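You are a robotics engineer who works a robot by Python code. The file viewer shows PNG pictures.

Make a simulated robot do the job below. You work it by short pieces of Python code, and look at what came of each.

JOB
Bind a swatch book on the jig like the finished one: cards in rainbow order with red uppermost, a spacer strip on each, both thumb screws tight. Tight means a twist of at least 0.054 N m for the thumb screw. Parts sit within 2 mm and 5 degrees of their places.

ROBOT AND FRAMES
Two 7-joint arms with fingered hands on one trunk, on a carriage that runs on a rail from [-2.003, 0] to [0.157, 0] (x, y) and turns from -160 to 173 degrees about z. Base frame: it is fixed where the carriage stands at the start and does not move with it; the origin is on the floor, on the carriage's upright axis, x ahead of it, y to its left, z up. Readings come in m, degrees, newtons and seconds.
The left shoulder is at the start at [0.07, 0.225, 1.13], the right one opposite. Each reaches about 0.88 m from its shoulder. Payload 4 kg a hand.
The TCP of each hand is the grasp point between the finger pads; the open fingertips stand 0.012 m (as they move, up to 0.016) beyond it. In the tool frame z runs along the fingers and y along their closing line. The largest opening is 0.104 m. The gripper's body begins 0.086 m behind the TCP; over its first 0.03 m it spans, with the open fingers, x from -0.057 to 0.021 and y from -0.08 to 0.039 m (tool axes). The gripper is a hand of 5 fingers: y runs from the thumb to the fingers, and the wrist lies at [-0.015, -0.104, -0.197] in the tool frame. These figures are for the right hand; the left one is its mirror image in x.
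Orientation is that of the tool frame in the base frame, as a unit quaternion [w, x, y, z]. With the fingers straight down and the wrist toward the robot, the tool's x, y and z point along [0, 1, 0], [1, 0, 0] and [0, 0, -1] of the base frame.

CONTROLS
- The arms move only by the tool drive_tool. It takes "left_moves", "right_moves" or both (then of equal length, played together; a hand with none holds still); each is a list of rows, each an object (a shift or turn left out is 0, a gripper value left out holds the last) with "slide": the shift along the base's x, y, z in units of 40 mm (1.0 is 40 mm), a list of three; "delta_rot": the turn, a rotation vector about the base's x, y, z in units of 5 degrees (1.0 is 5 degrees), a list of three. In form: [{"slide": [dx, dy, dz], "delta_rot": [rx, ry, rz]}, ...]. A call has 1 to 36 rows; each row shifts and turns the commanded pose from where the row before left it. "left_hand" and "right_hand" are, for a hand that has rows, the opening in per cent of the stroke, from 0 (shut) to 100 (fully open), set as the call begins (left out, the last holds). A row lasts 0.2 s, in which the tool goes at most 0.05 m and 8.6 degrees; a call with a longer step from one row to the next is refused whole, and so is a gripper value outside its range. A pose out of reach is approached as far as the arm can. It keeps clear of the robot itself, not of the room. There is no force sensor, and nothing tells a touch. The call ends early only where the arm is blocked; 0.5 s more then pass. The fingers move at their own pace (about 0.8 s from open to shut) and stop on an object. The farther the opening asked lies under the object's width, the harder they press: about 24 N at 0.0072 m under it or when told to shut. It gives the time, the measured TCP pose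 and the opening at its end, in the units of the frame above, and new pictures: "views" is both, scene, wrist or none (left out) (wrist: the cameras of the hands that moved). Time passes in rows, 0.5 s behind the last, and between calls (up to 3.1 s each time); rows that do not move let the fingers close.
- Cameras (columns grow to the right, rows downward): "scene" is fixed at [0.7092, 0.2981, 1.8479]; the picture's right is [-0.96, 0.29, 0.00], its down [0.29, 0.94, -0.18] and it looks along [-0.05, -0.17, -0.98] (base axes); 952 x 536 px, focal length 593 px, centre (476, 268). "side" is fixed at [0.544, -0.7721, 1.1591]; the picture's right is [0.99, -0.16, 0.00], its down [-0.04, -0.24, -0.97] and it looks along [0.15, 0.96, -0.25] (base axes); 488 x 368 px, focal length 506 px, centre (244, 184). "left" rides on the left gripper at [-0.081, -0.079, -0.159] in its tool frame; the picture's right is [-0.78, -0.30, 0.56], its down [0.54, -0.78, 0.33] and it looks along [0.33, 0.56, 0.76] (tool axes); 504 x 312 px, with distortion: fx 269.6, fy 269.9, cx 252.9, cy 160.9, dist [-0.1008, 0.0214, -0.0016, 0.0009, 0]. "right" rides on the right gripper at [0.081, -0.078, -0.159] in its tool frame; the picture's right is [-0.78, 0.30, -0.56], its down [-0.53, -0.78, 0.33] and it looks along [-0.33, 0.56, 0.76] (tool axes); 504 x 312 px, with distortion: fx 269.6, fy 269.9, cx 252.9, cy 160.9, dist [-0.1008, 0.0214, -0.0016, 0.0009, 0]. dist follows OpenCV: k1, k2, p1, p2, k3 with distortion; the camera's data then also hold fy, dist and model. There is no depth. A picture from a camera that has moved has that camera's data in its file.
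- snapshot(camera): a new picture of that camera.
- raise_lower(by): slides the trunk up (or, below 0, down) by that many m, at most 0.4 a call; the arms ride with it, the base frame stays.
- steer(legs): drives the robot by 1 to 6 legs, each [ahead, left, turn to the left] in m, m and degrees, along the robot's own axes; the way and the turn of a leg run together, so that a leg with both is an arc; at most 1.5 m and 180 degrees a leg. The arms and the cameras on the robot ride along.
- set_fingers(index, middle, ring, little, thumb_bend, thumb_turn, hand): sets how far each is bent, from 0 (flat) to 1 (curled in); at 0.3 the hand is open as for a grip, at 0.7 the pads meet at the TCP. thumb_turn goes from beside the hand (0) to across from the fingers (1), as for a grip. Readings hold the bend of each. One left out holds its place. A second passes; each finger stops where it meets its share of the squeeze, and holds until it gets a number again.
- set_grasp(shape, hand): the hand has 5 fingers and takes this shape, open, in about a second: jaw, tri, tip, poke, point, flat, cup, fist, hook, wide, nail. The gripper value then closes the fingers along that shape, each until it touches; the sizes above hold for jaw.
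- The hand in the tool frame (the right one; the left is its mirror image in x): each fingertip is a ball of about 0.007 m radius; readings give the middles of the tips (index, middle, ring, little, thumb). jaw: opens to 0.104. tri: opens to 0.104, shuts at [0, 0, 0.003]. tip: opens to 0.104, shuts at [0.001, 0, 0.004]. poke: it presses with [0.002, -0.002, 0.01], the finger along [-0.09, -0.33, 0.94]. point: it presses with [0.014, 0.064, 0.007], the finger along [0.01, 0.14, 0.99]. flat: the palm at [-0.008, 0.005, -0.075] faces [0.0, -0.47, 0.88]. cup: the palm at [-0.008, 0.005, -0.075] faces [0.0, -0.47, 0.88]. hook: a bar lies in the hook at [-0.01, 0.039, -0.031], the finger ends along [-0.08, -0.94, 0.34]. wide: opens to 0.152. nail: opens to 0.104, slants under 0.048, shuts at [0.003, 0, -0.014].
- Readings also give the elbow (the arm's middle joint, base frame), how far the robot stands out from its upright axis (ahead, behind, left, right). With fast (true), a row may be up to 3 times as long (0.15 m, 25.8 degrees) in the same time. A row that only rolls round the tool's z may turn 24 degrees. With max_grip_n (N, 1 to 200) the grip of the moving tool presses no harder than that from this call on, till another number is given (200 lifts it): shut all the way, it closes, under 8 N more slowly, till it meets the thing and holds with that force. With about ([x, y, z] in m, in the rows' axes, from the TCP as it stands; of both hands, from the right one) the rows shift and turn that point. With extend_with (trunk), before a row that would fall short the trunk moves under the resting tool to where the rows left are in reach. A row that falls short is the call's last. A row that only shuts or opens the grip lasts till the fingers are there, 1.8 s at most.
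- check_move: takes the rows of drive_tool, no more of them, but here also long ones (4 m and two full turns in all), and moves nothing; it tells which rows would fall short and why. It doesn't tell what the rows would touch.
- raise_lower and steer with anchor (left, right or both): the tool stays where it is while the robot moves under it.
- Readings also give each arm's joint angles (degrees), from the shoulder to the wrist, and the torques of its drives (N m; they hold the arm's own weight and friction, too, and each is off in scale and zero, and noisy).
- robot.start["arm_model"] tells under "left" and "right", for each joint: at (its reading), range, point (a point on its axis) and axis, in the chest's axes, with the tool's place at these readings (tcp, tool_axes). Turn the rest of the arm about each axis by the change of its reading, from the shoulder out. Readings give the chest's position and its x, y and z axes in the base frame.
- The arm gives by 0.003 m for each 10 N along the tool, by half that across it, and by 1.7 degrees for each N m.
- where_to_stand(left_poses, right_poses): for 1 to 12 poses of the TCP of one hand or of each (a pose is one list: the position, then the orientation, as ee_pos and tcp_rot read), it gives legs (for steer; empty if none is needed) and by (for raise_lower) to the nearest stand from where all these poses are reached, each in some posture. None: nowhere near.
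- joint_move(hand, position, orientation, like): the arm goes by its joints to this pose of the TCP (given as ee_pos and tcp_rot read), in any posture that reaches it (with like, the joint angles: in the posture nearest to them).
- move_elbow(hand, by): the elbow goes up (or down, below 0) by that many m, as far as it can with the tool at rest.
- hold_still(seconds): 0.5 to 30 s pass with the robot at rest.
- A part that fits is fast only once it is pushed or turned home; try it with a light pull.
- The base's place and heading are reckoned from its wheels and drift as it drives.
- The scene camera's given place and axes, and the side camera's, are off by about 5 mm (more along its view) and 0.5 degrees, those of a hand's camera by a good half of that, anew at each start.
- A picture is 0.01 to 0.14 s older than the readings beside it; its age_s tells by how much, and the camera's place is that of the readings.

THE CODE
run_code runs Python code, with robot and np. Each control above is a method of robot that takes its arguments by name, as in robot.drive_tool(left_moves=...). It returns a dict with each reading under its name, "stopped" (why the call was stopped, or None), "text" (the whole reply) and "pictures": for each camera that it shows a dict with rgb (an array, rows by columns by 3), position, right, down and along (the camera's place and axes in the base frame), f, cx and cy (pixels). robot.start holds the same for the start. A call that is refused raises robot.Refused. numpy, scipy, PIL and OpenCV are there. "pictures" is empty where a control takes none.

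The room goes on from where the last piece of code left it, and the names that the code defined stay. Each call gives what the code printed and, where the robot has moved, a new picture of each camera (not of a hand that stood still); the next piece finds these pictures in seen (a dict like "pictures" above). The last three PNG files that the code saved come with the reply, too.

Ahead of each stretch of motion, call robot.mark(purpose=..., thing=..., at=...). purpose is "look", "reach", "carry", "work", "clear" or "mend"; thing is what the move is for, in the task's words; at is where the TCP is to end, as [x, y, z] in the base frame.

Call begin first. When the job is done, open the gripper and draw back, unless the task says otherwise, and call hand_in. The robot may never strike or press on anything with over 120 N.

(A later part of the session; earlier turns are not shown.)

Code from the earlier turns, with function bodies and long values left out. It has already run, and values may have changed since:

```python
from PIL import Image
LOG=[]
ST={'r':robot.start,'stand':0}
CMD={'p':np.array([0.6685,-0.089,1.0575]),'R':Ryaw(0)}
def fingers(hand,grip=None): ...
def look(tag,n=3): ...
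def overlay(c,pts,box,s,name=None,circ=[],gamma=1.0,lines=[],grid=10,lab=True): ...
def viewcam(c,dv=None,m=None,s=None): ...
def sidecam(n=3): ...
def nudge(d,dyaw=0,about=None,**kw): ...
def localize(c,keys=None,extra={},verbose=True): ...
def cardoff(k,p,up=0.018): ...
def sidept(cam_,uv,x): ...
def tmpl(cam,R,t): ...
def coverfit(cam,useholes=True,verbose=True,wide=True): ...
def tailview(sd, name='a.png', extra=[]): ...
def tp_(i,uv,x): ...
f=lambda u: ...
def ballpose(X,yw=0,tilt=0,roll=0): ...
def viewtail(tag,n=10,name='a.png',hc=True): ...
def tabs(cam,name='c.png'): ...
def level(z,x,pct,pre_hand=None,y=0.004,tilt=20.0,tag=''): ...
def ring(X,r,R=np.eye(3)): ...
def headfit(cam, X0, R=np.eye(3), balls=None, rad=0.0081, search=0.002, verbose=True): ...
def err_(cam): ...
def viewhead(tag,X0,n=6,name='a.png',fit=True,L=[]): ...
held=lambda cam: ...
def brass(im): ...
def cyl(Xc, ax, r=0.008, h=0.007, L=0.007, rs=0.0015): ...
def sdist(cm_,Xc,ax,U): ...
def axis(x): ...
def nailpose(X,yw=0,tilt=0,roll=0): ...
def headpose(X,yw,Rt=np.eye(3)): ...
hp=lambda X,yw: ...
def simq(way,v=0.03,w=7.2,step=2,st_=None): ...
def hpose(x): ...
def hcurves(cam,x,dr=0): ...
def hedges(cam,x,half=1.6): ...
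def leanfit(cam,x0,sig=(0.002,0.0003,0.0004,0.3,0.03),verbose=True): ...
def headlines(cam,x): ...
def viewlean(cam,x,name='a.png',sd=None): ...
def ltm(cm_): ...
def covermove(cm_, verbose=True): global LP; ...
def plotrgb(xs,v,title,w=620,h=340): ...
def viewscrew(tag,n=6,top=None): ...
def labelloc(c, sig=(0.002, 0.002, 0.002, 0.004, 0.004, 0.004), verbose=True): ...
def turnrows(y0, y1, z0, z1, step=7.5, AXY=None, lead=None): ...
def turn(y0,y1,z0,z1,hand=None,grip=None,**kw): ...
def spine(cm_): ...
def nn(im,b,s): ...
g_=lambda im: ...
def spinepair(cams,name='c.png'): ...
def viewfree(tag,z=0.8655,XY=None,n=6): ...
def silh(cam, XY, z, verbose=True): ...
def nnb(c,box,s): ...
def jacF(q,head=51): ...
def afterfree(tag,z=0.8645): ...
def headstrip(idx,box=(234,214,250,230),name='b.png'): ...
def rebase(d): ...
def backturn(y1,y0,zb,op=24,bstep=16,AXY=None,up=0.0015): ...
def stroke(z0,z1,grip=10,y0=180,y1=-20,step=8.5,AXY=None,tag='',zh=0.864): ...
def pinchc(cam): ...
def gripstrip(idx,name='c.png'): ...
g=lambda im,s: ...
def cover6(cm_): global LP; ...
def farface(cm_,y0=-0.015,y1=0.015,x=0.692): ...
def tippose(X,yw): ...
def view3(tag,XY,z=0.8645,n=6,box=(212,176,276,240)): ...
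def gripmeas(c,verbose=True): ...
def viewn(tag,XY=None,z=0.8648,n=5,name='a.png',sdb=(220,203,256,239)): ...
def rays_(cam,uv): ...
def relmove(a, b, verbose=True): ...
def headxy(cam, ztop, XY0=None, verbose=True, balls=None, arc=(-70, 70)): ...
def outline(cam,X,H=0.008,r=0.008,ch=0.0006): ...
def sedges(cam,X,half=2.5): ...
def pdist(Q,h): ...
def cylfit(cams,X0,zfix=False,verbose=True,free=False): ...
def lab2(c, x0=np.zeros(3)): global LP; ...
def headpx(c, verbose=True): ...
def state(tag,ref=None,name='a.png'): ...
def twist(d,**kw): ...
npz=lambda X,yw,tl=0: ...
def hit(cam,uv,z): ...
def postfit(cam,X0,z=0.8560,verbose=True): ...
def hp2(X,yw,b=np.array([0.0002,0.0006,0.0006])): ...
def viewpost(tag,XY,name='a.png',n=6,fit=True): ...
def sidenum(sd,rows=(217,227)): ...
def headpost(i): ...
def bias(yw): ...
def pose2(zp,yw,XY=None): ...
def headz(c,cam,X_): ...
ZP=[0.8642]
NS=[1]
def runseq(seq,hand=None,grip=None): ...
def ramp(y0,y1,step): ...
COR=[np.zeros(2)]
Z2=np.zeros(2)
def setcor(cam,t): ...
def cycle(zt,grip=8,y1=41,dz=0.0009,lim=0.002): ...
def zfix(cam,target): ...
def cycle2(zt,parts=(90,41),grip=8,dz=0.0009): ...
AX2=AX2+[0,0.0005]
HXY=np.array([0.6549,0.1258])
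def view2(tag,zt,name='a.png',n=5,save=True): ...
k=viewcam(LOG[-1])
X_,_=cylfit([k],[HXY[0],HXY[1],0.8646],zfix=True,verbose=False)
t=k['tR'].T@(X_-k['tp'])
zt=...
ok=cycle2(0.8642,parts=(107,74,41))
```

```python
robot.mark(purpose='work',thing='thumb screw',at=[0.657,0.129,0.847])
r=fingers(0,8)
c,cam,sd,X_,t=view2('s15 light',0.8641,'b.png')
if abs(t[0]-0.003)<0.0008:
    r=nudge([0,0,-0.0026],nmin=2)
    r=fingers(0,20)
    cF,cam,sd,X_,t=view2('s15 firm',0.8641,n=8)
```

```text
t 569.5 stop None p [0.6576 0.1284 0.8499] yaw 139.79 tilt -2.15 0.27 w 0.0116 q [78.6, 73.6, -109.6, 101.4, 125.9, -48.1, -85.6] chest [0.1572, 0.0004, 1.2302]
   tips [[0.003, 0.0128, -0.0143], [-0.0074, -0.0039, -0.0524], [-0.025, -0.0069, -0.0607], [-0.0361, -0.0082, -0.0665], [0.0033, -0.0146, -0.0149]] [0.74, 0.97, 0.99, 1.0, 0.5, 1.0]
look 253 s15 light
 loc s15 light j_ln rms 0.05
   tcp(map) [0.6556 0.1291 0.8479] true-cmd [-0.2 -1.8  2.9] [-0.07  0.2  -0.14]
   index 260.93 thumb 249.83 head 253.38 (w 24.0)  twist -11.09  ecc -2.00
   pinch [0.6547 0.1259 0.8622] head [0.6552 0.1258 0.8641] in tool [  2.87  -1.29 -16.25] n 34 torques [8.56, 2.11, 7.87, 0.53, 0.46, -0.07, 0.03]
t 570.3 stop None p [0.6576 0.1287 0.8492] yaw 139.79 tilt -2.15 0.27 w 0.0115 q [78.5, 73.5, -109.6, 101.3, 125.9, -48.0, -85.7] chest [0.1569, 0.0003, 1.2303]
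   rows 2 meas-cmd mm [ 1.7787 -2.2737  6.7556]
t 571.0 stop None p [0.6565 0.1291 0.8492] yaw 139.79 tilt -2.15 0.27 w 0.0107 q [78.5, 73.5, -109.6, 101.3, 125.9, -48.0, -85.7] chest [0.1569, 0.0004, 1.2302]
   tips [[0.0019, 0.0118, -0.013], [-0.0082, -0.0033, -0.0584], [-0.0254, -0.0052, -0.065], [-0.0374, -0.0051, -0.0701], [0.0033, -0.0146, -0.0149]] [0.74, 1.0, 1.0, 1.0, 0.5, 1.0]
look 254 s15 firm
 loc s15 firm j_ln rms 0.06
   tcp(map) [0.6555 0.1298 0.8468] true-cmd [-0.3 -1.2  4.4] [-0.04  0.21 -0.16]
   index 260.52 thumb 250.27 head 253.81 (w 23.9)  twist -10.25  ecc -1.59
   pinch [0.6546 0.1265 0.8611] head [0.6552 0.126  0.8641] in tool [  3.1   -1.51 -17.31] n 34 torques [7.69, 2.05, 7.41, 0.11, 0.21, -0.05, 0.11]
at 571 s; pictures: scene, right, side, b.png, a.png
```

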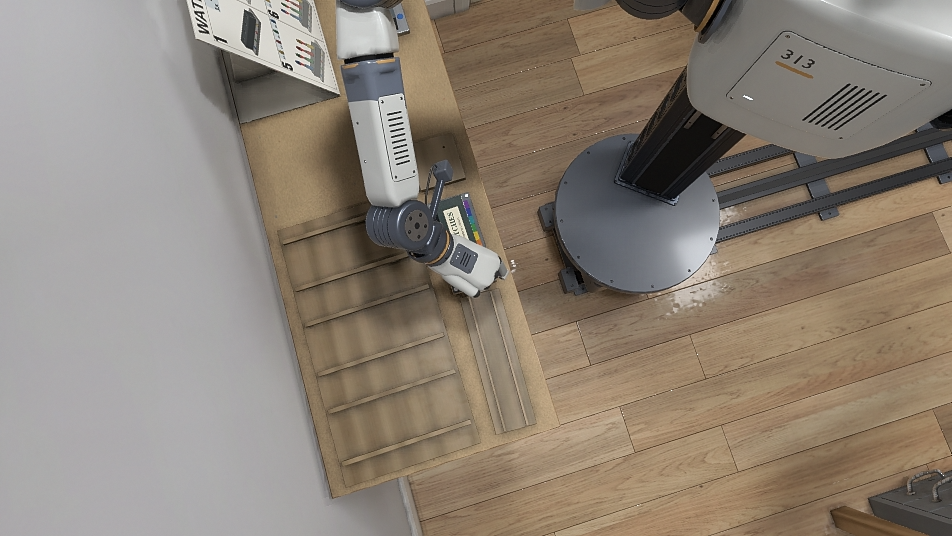

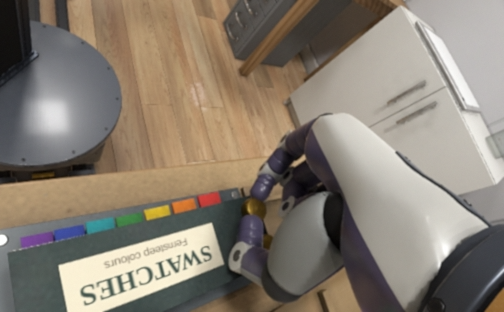

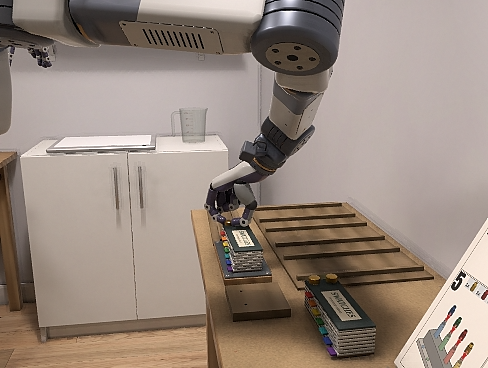

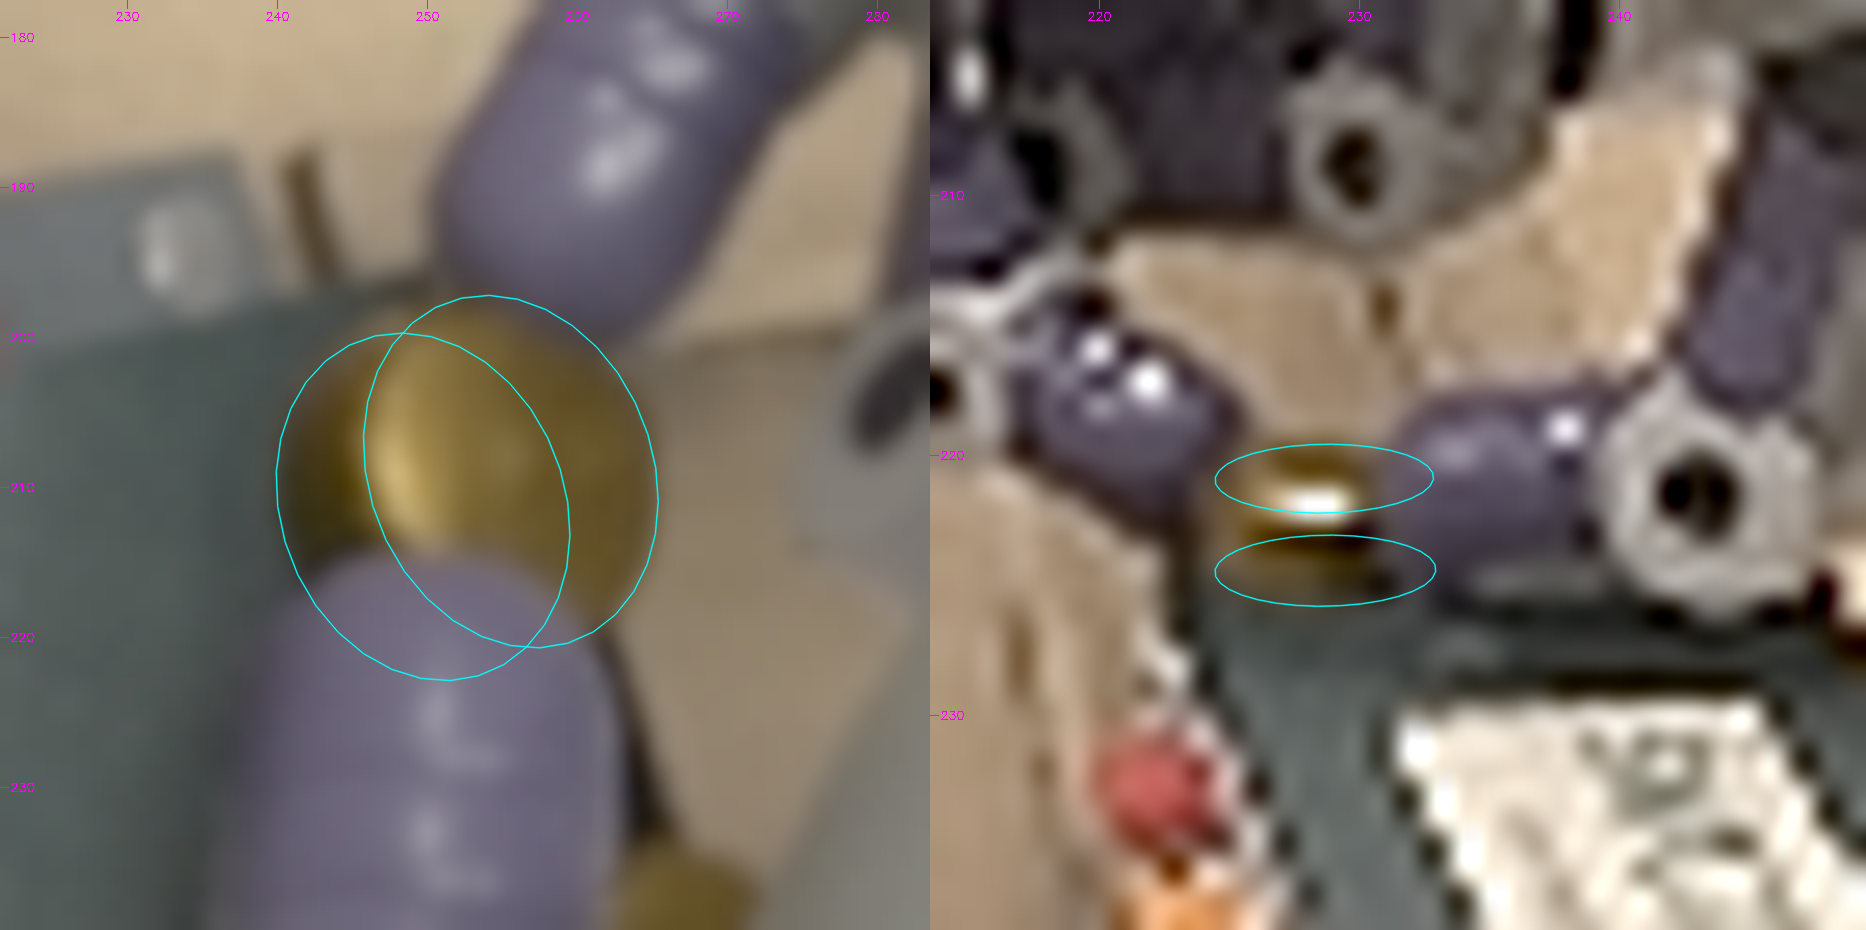

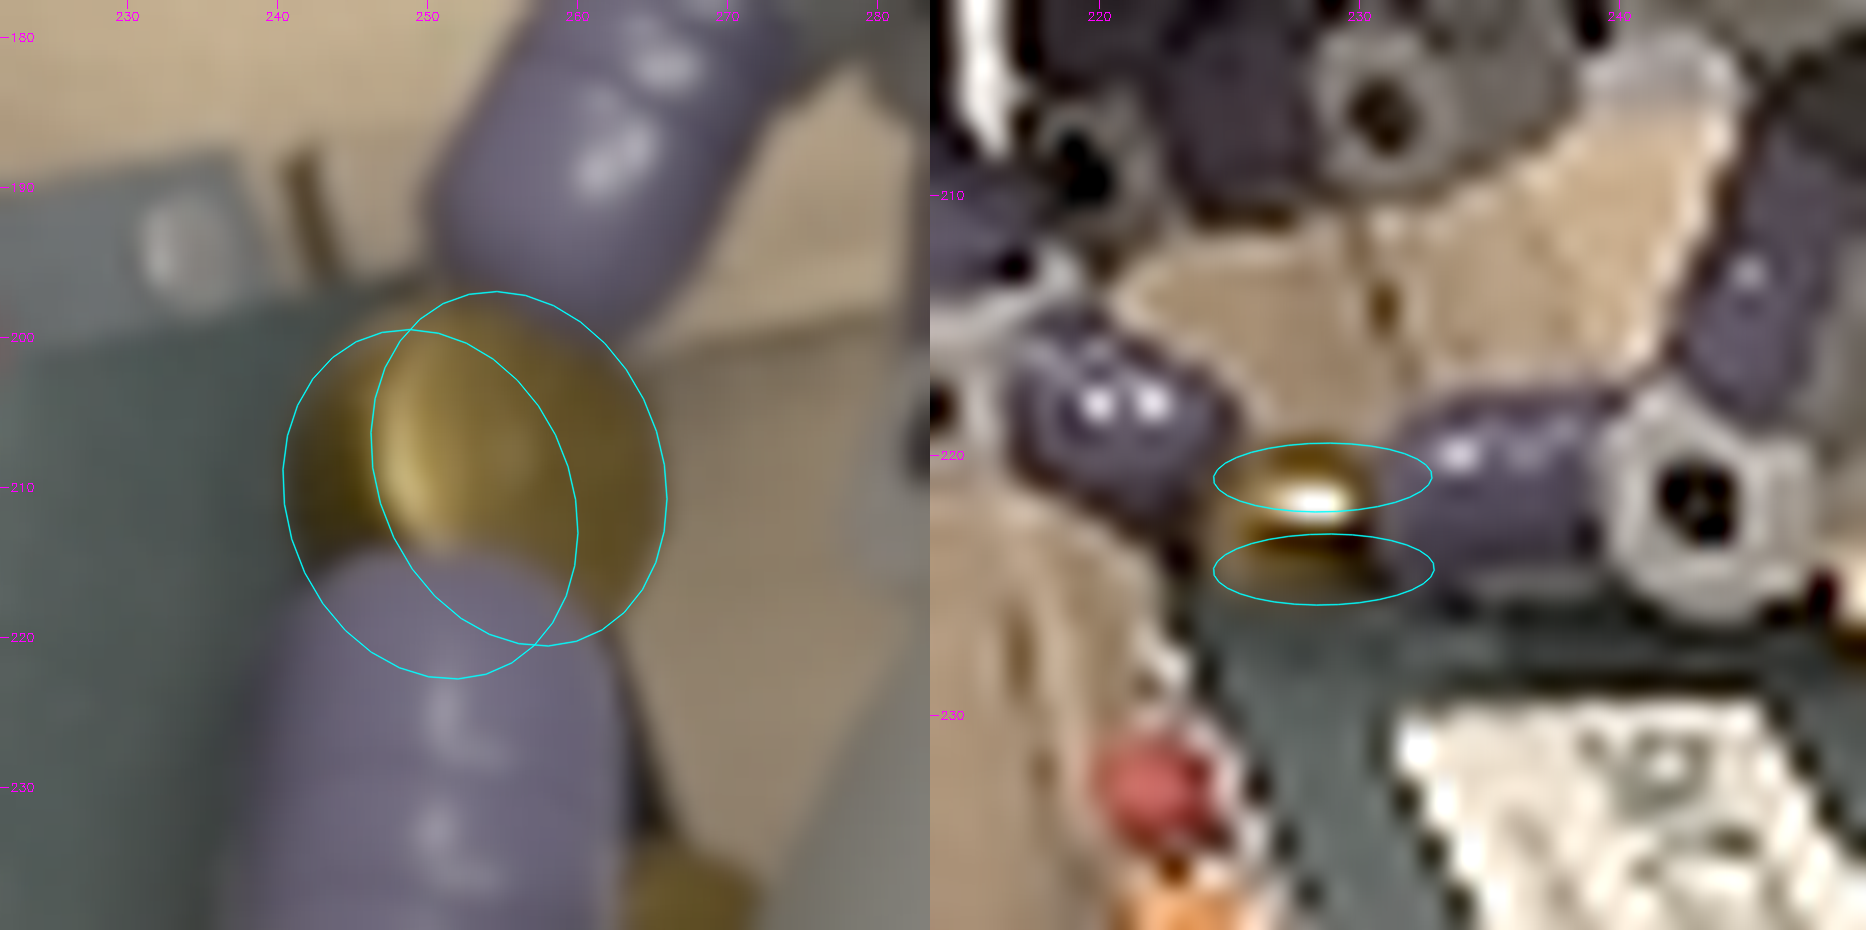

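```python
def twist(d,**kw):
    pc=CMD['p']+CMD['R']@np.array([0.0031,-0.0012,-0.0143]); return nudge([0,0,0],dyaw=d,about=(pc[0],pc[1]),**kw)
r=twist(-15,nmin=3)
c,cam,sd,X_,t=view2('s15 twist 15',0.8641)
```

```text
t 572.1 stop None p [0.6571 0.1299 0.8487] yaw 124.91 tilt -2.06 0.43 w 0.0107 q [78.1, 77.4, -110.5, 106.5, 120.7, -37.3, -71.1] chest [0.1569, 0.0, 1.2302]
   rows 3 meas-cmd mm [ 0.4051 -0.7766  6.2556]
look 255 s15 twist 15
 loc s15 twist 15 j_ln rms 0.03
   tcp(map) [0.6567 0.1303 0.8471] true-cmd [-0.  -0.4  4.7] [-0.03  0.22 -0.01]
   index 260.32 thumb 251.95 head 254.45 (w 23.7)  twist -8.37  ecc -1.68
   pinch [0.655  0.1274 0.8614] head [0.6557 0.1275 0.8641] in tool [  2.46  -1.14 -17.04] n 33 torques [6.91, 1.95, 6.71, 0.18, 0.07, 0.35, 0.07]
at 572 s; pictures: scene, right, side, a.png
```

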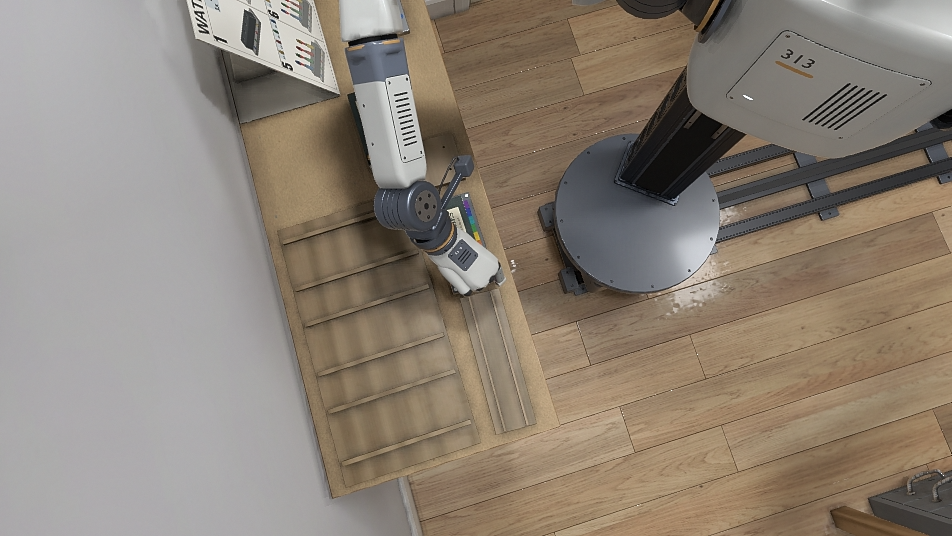

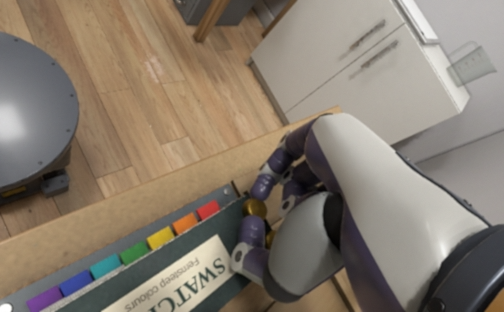

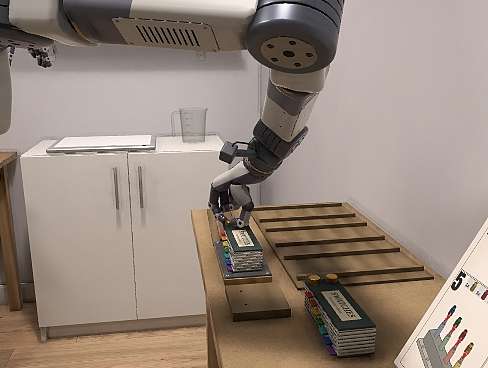

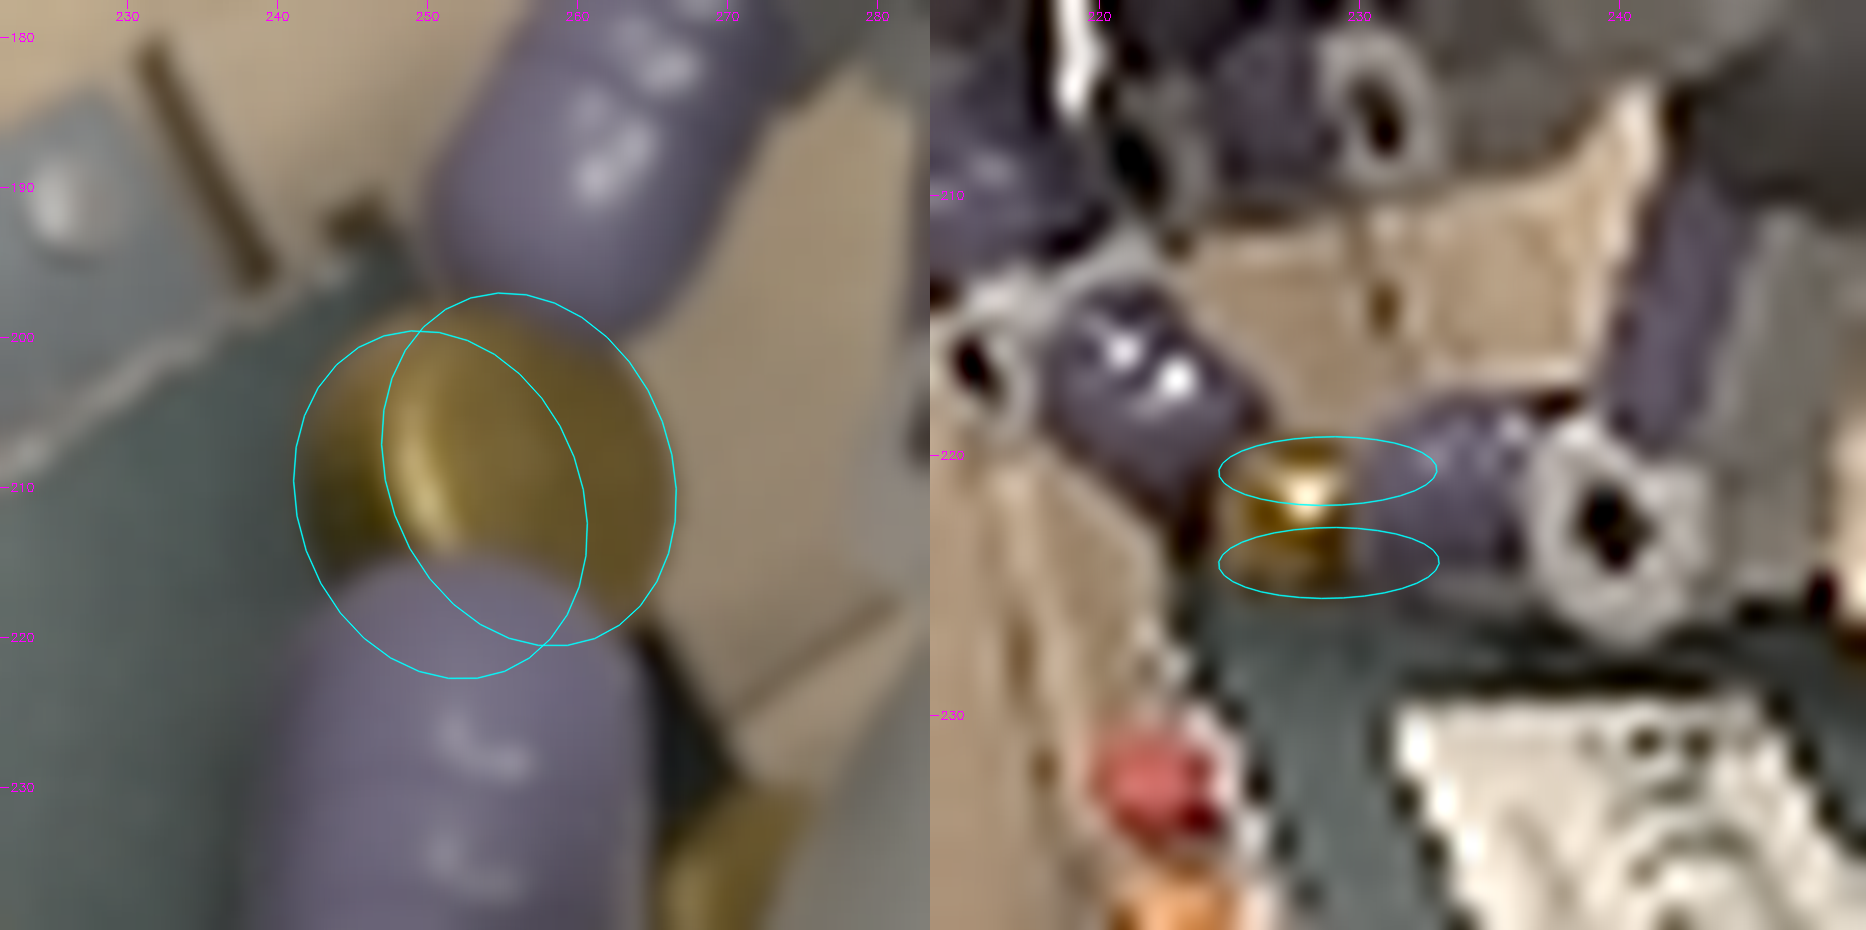

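```python
r=twist(-13,nmin=3)
c,cam,sd,X_,t=view2('s15 twist 28',0.8641)
```

```text
t 573.2 stop None p [0.6572 0.1294 0.8487] yaw 111.67 tilt -2.02 0.20 w 0.0108 q [78.7, 80.3, -112.6, 111.4, 109.7, -27.9, -52.0] chest [0.1569, 0.0001, 1.2302]
   rows 3 meas-cmd mm [-0.1677 -0.8432  6.2556]
look 256 s15 twist 28
 loc s15 twist 28 j_ln rms 0.05
   tcp(map) [0.657 0.13  0.847] true-cmd [-0.4 -0.3  4.5] [ 0.02  0.16 -0.17]
   index 260.32 thumb 251.32 head 254.09 (w 24.6)  twist -9.00  ecc -1.73
   pinch [0.6547 0.1275 0.8612] head [0.6552 0.1272 0.8641] in tool [  2.7   -1.3  -17.19] n 35 torques [6.28, 2.7, 6.17, 0.48, 0.09, 0.35, 0.02]
at 573 s; pictures: scene, right, side, a.png
```

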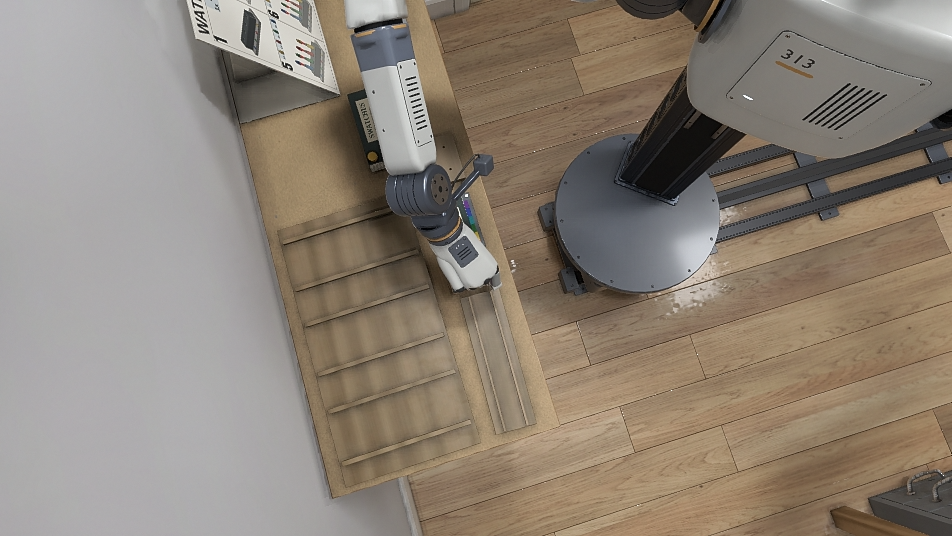

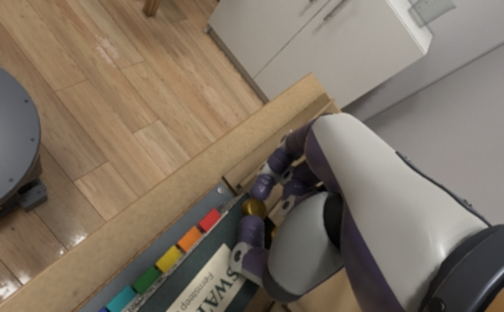

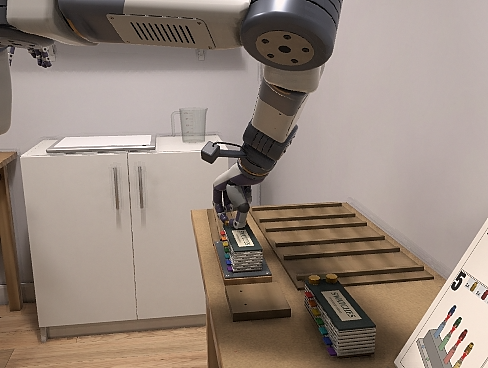

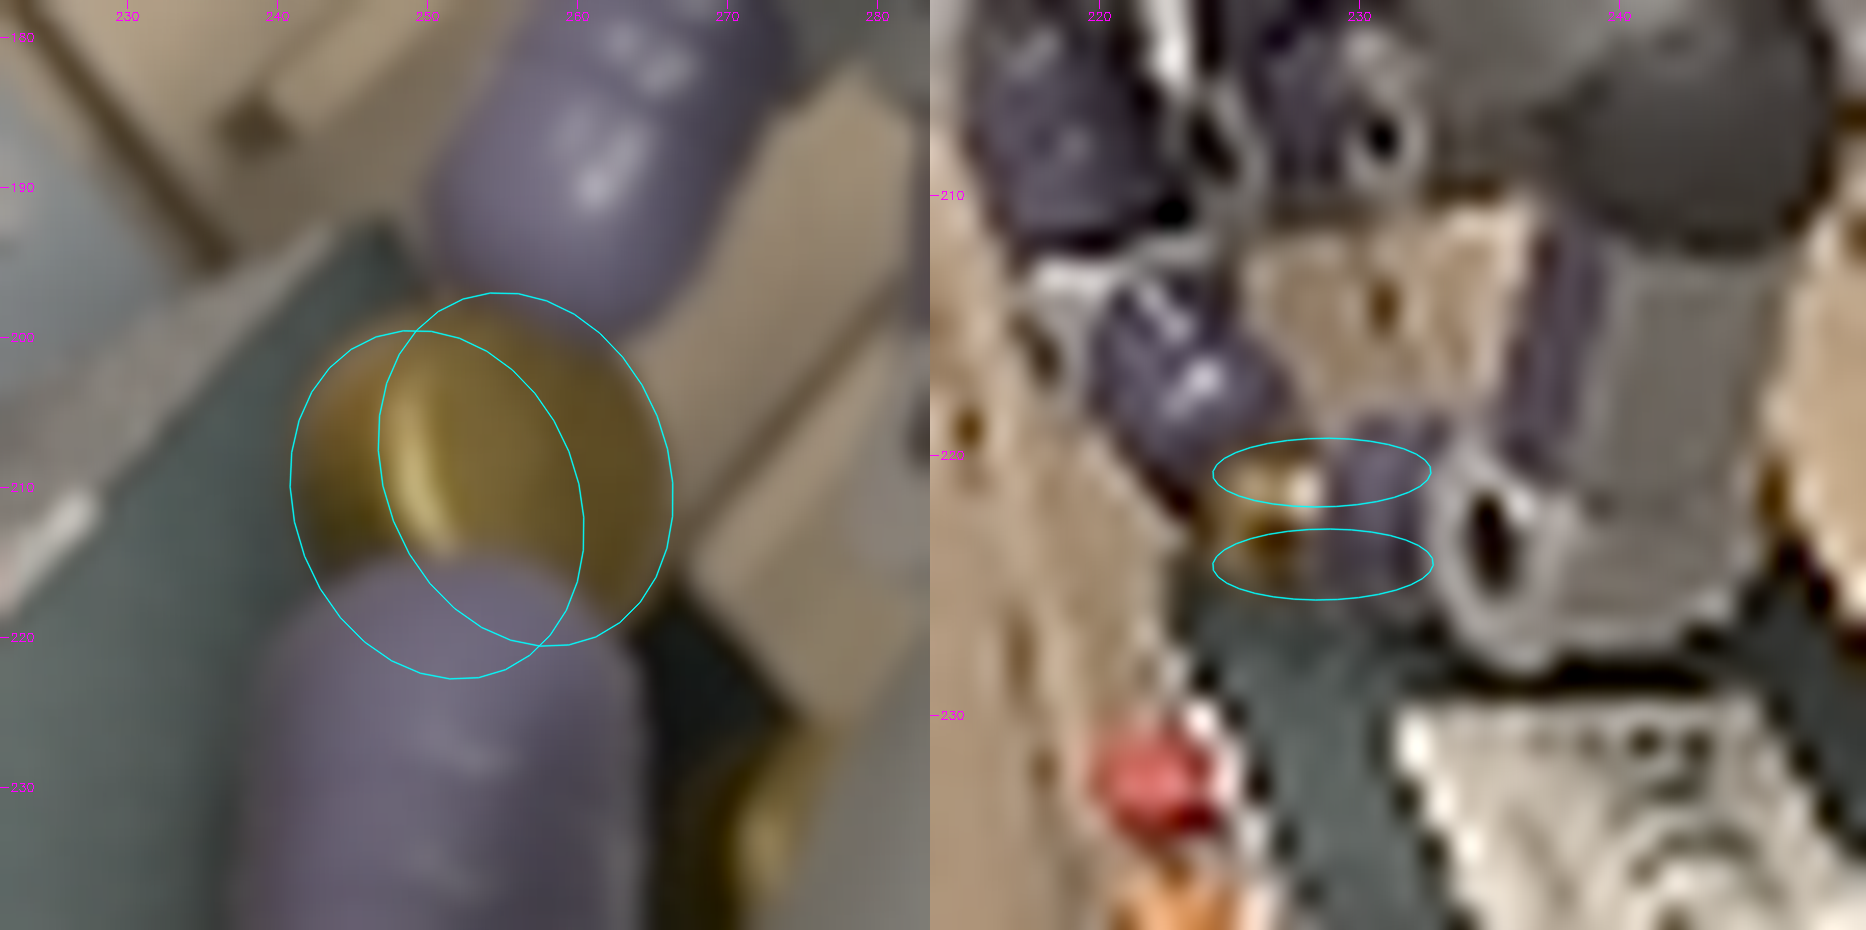

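```python
YW=[112]
def firmsteps(step=17,ymin=43,thmax=252.9):
    while YW[0]-step>=ymin-2:
        r=twist(-step,nmin=3); YW[0]-=step
        c,cam,sd,X_,t=view2('s%d firm %d'%(NS[0],YW[0]),0.8641); i_,th,h_=gripmeas(c,False)
        if th>thmax or abs(t[0]-0.003)>0.0012 or r['right_width']<0.0099: print('STOP at',YW[0]); return False
    return True
NS[0]=15; print(firmsteps())
```

```text
t 574.4 stop None p [0.6587 0.1283 0.849 ] yaw 95.27 tilt -2.30 0.12 w 0.0108 q [78.9, 83.0, -115.0, 117.5, 77.5, -20.3, -9.8] chest [0.1569, 0.0002, 1.2302]
   rows 4 meas-cmd mm [ 0.6301 -1.1693  6.5556]
look 257 s15 firm 95
 loc s15 firm 95 j_ln rms 0.03
   tcp(map) [0.6586 0.1288 0.8473] true-cmd [ 0.6 -0.6  4.8] [0.23 0.07 0.14]
   index 260.45 thumb 250.60 head 253.72 (w 25.7)  twist -9.85  ecc -1.80
   pinch [0.6557 0.1271 0.8615] head [0.6559 0.1266 0.8641] in tool [  2.95  -1.34 -16.9 ] n 35 torques [5.35, 1.86, 6.13, 0.73, -0.14, 0.28, 0.09]
t 575.5 stop None p [0.6588 0.1278 0.8489] yaw 78.18 tilt -2.29 0.12 w 0.0108 q [71.3, 83.8, -109.1, 123.2, 37.0, -25.4, 41.1] chest [0.1552, -0.0002, 1.2291]
   rows 4 meas-cmd mm [ 0.285  -0.724   6.4556]
look 258 s15 firm 78
 loc s15 firm 78 j_ln rms 0.02
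   tcp(map) [0.6587 0.128  0.8467] true-cmd [ 0.1 -0.6  4.3] [0.26 0.04 0.13]
   index 260.30 thumb 250.94 head 254.13 (w 26.5)  twist -9.36  ecc -1.49
   pinch [0.6553 0.1272 0.861 ] head [0.6551 0.1264 0.8641] in tool [  3.16  -1.54 -17.45] n 35 torques [4.67, 2.34, 5.97, 0.61, -0.15, 0.12, 0.07]
t 576.7 stop None p [0.66   0.1265 0.8491] yaw 61.14 tilt -2.39 0.38 w 0.0108 q [65.4, 82.5, -104.9, 127.9, 18.2, -39.3, 71.4] chest [0.1555, 0.0001, 1.2291]
   rows 4 meas-cmd mm [ 1.3356 -0.9898  6.6556]
look 259 s15 firm 61
 loc s15 firm 61 j_ln rms 0.01
   tcp(map) [0.6591 0.1266 0.8469] true-cmd [ 0.4 -0.8  4.4] [0.34 0.07 0.1 ]
   index 260.48 thumb 250.26 head 253.94 (w 26.6)  twist -10.22  ecc -1.43
   pinch [0.6557 0.1268 0.8611] head [0.6553 0.1263 0.8641] in tool [  3.24  -1.46 -17.31] n 36 torques [4.34, 3.86, 5.85, 1.25, -0.37, -0.14, 0.0]
t 577.9 stop None p [0.6589 0.1257 0.8487] yaw 44.20 tilt -2.33 0.36 w 0.0101 q [63.2, 78.3, -104.4, 130.6, 12.1, -56.1, 90.9] chest [0.1561, 0.001, 1.2352]
   rows 4 meas-cmd mm [ 0.3952 -0.7571  6.2556]
look 260 s15 firm 44
 loc s15 firm 44 j_ln rms 0.05
   tcp(map) [0.6591 0.1249 0.8468] true-cmd [ 0.6 -1.6  4.3] [ 0.33 -0.06  0.12]
   index 253.53 thumb 251.33 head 250.95 (w 26.6)  twist -2.20  ecc -1.48
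   pinch [0.6559 0.126  0.861 ] head [0.6536 0.1273 0.8641] in tool [  5.62  -1.55 -17.38] n 35 torques [5.66, 4.19, 5.27, 2.36, -0.17, 0.27, 0.02]
STOP at 44
False
at 578 s; pictures: scene, right, side, a.png
```

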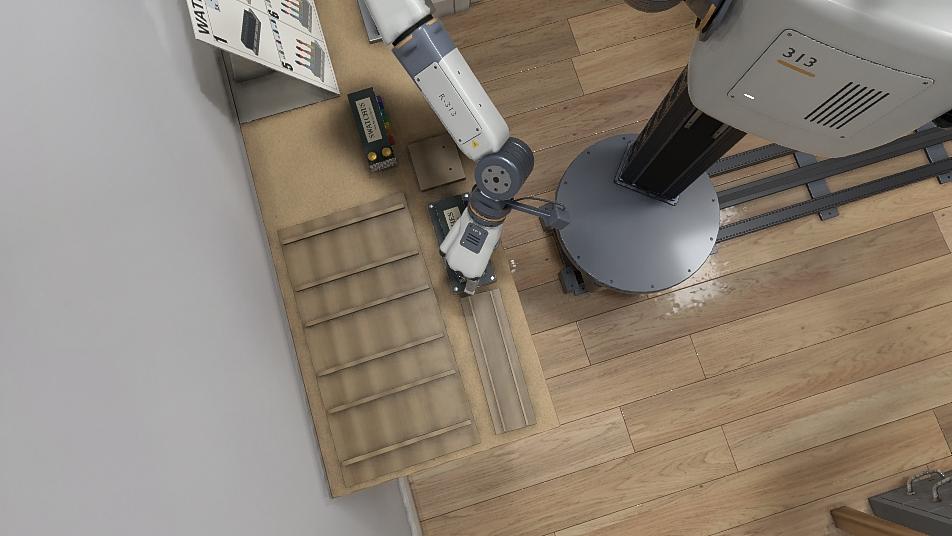

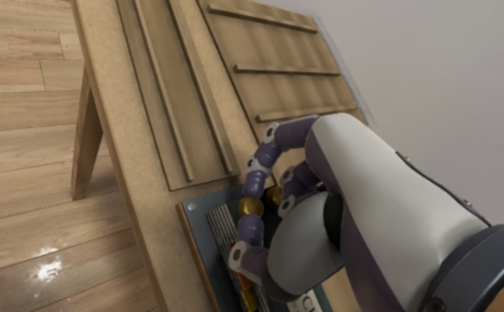

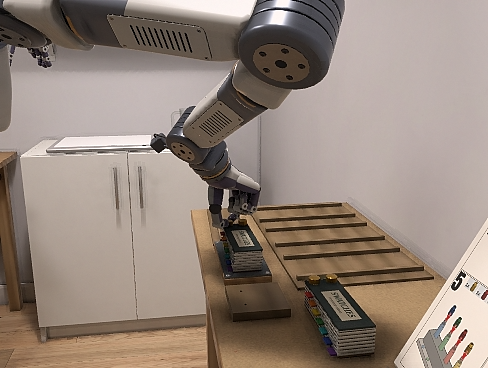

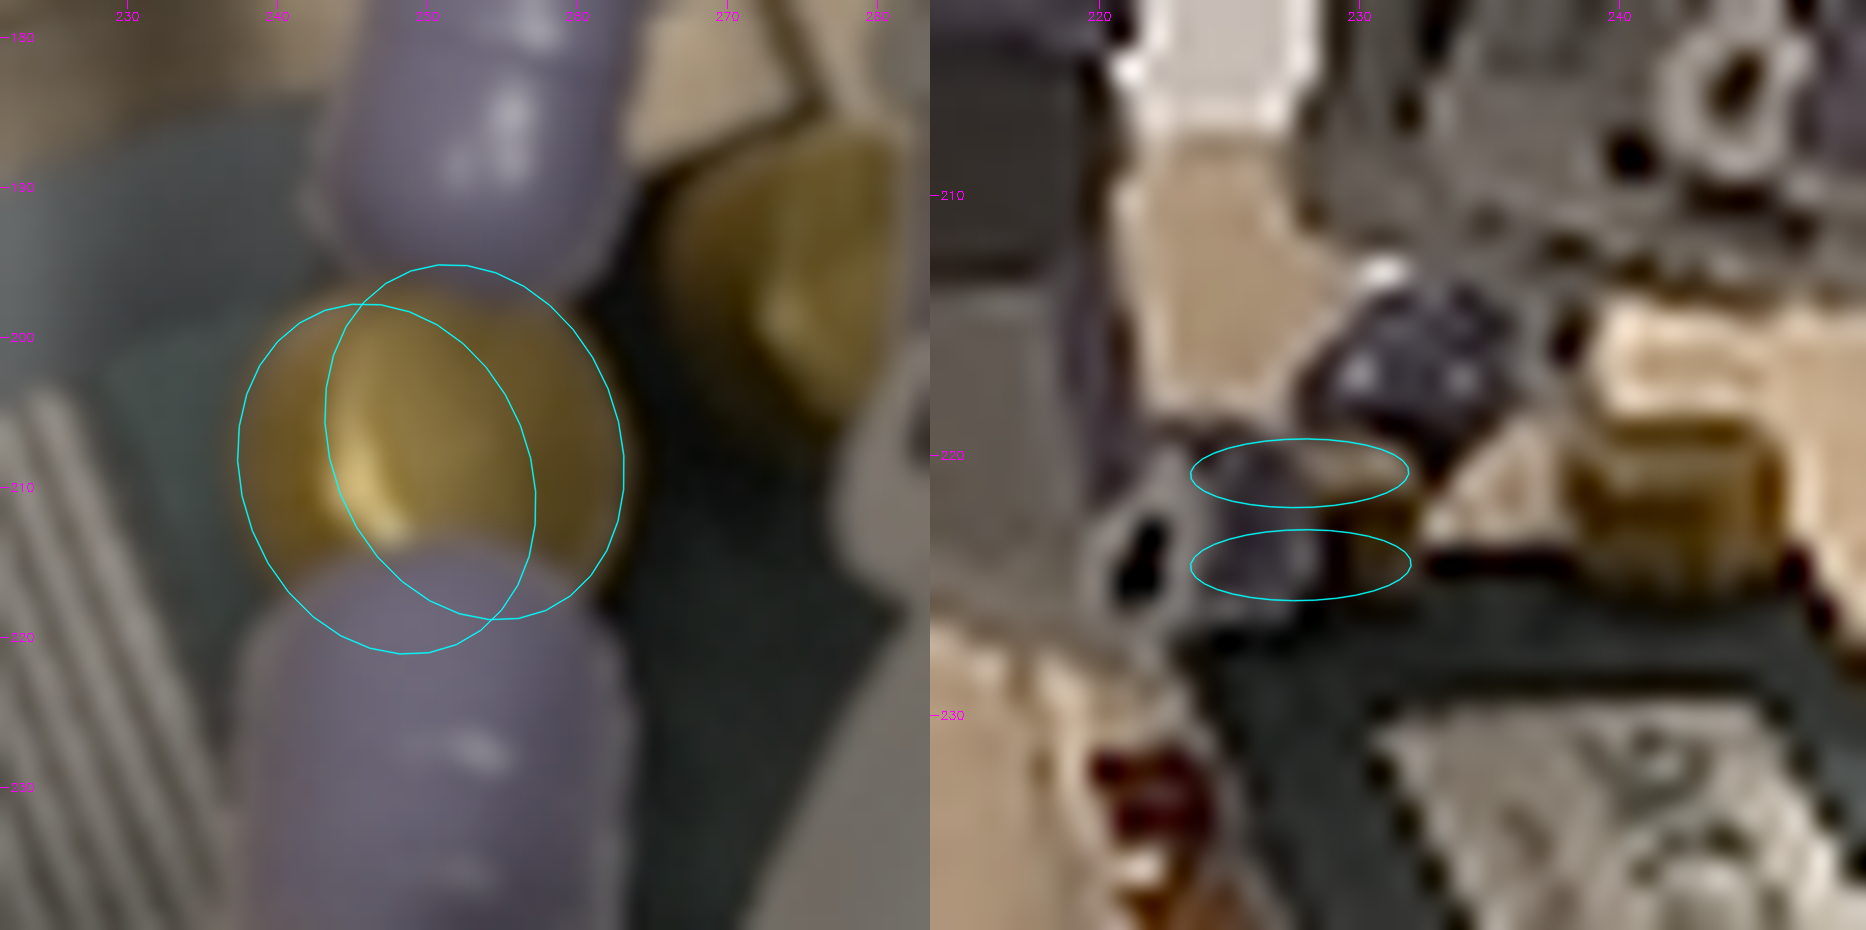

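```python
print(ST['r']['right_fingertips'],ST['r']['right_bend'])
ca=look('loaded 44',n=8); localize(ca)
r=fingers(0,1)
cb,cam,sd,X_,t=view2('eased 44',0.8641,n=8); relmove(ca,cb)
cb2=look('eased 44 b',n=8); relmove(ca,cb2); gripmeas(cb2)
```

```text
[[0.0096, 0.0108, -0.0138], [-0.0086, -0.0021, -0.0582], [-0.0249, -0.0042, -0.0649], [-0.0374, -0.0051, -0.0701], [0.0016, -0.0138, -0.0156]] [0.74, 1.0, 1.0, 1.0, 0.5, 1.0]
look 261 loaded 44
 loc loaded 44 j_ln rms 0.05
   tcp(map) [0.6591 0.1249 0.8468] true-cmd [ 0.6 -1.6  4.3] [ 0.33 -0.06  0.12]
t 578.6 stop None p [0.6577 0.1247 0.8485] yaw 44.20 tilt -2.23 0.32 w 0.0106 q [63.2, 78.3, -104.4, 130.6, 12.2, -56.1, 90.8] chest [0.1559, 0.001, 1.2352]
   tips [[0.0034, 0.0122, -0.0132], [-0.0086, -0.0021, -0.0582], [-0.025, -0.0043, -0.0665], [-0.0374, -0.0051, -0.0701], [0.0042, -0.0145, -0.0143]] [0.74, 1.0, 1.0, 1.0, 0.5, 1.0]
look 262 eased 44
 loc eased 44 j_ln rms 0.02
   tcp(map) [0.6584 0.1248 0.847 ] true-cmd [-0.1 -1.7  4.5] [0.28 0.   0.17]
   index 260.54 thumb 249.57 head 252.97 (w 25.6)  twist -10.97  ecc -2.09
   pinch [0.6553 0.126  0.8612] head [0.6546 0.126  0.8641] in tool [  3.57  -1.26 -17.19] n 35 torques [5.9, 4.69, 5.09, 2.03, -0.25, -0.07, 0.03]
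   hand moved mm [-0.61  0.03  0.17] deg [-0.009  0.072  0.083] +- 0.006 n 494 e 0.133
look 263 eased 44 b
   hand moved mm [-0.61  0.03  0.17] deg [-0.01   0.072  0.084] +- 0.006 n 494 e 0.139
   index 260.50 thumb 249.66 head 252.97 (w 25.6)  twist -10.84  ecc -2.11
at 579 s; pictures: scene, side, a.png
```

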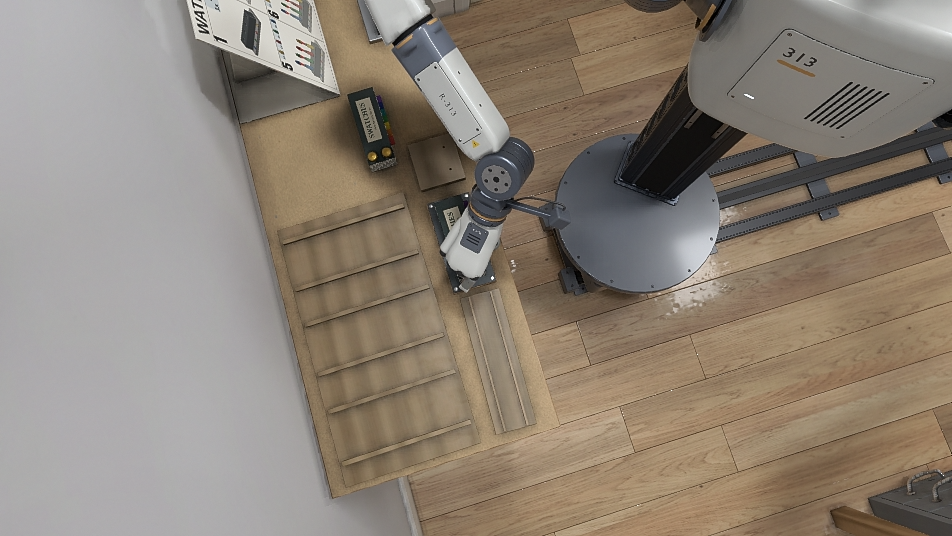

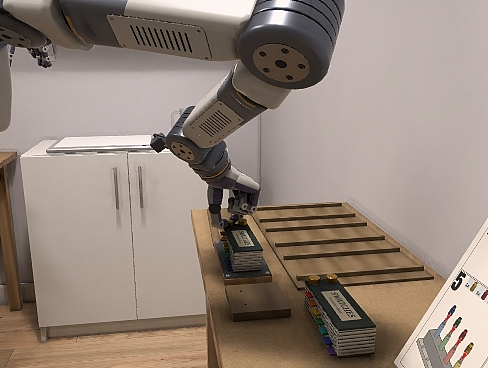

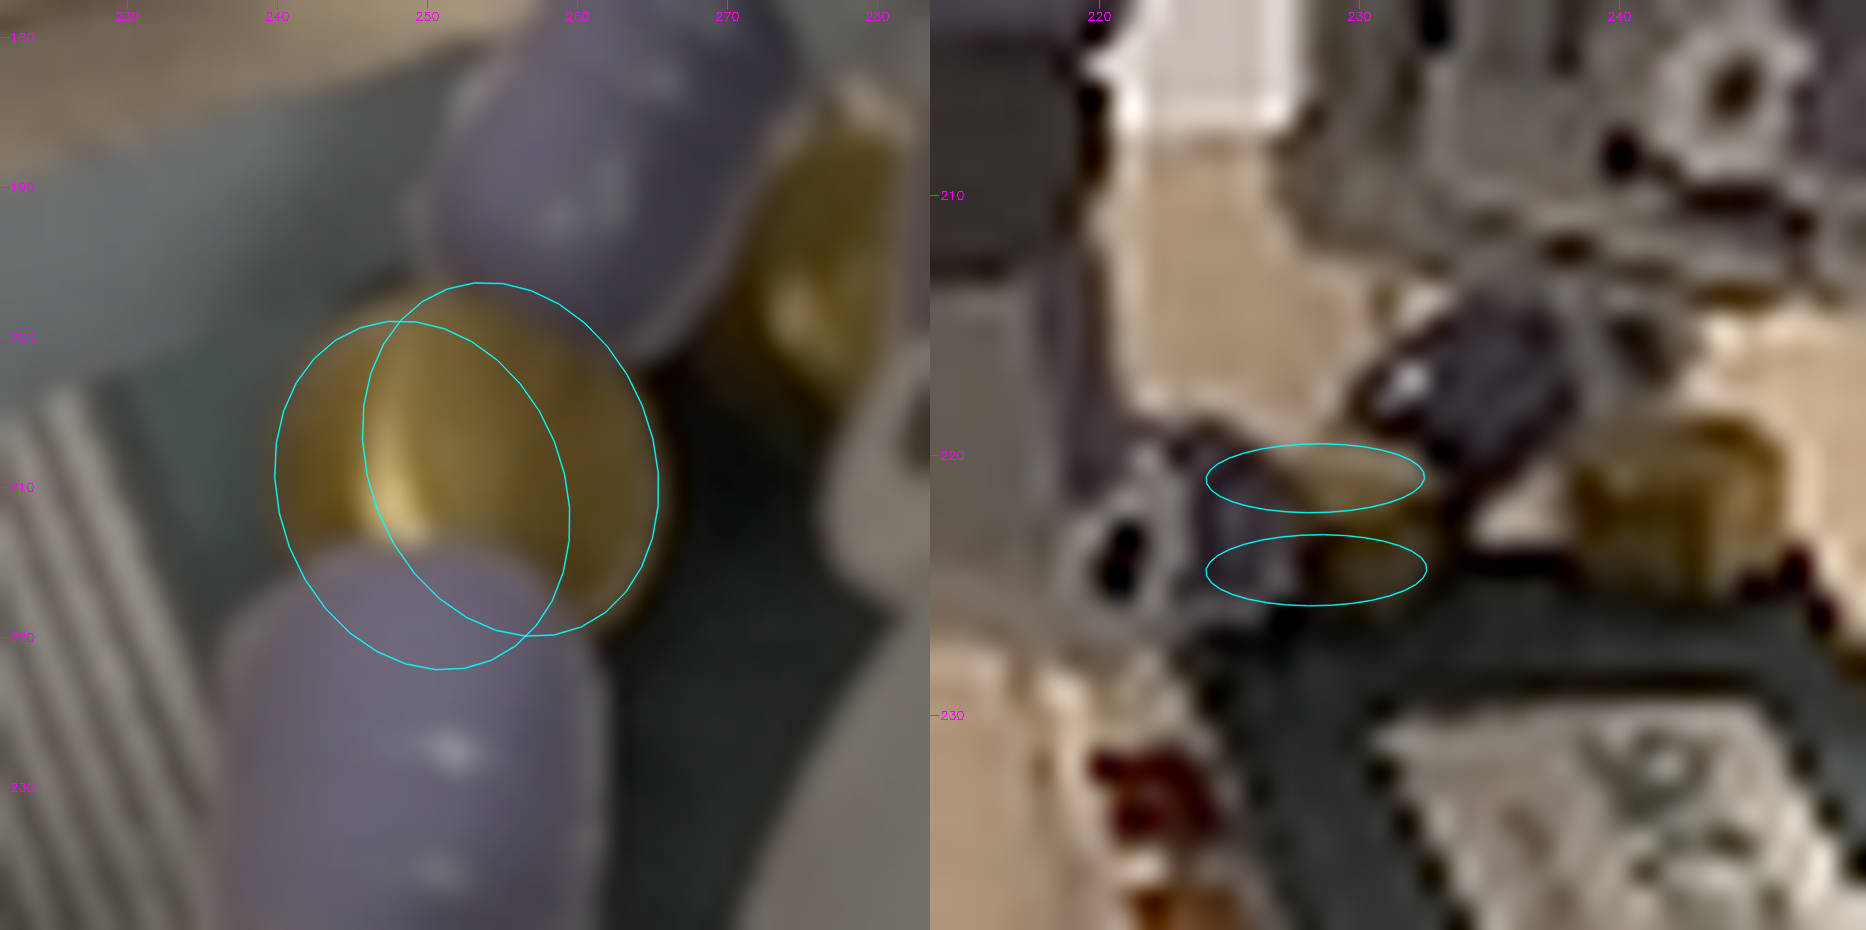

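```python
print(ZP,AX2,CMD['p'],pose2(ZP[0],44)[0])
zp=ZP[0]; r=runseq([(44,zp+0.0002,Z2)])
u,ys=ramp(44,140,14)
r=runseq([(44,zp+0.0006,Z2),(44,zp+0.001,Z2)]+[(y,zp+0.001-0.0009*a,Z2) for a,y in zip(u,ys)],hand=21)
c,cam,sd,X_,t=view2('s15 back',0.8641); headz(c,cam,X_); setcor(cam,t); tailview(sd,'b.png')
```

```text
[np.float64(0.8599988508583882)] [0.6552 0.1279] [0.6585 0.1265 0.8424] [0.6577 0.1263 0.8452]
t 579.4 stop None p [0.659  0.1232 0.8487] yaw 44.09 tilt -2.08 0.38 w 0.0117 q [63.3, 78.4, -104.3, 130.9, 12.5, -56.3, 90.6] chest [0.1564, 0.001, 1.2351]
t 582.7 stop None p [0.6561 0.1296 0.8513] yaw 139.94 tilt -2.09 0.42 w 0.0218 q [72.7, 73.2, -103.6, 100.6, 124.2, -48.9, -85.3] chest [0.1563, -0.0004, 1.2388]
look 264 s15 back
 loc s15 back j_ln rms 0.04
   tcp(map) [0.6552 0.13   0.8488] true-cmd [-0.6 -1.   3.5] [-0.17  0.27 -0.05]
   index 262.35 thumb 247.54 head 251.93 (w 23.3)  twist -14.81  ecc -3.02
   pinch [0.6543 0.1267 0.8631] head [0.6551 0.1258 0.8641] in tool [  3.32  -2.11 -15.34] n 48 torques [9.51, 3.33, 8.22, 0.39, 0.58, -0.05, -0.02]
   z by cover 0.8639 cover [-1.46 -1.57] yaw 1.16 glint [110 116  73  63 255  23] top [103 102 107 104  66]
   correction [ 0.49 -0.84]
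at 583 s; pictures: scene, right, side, a.png, b.png
```

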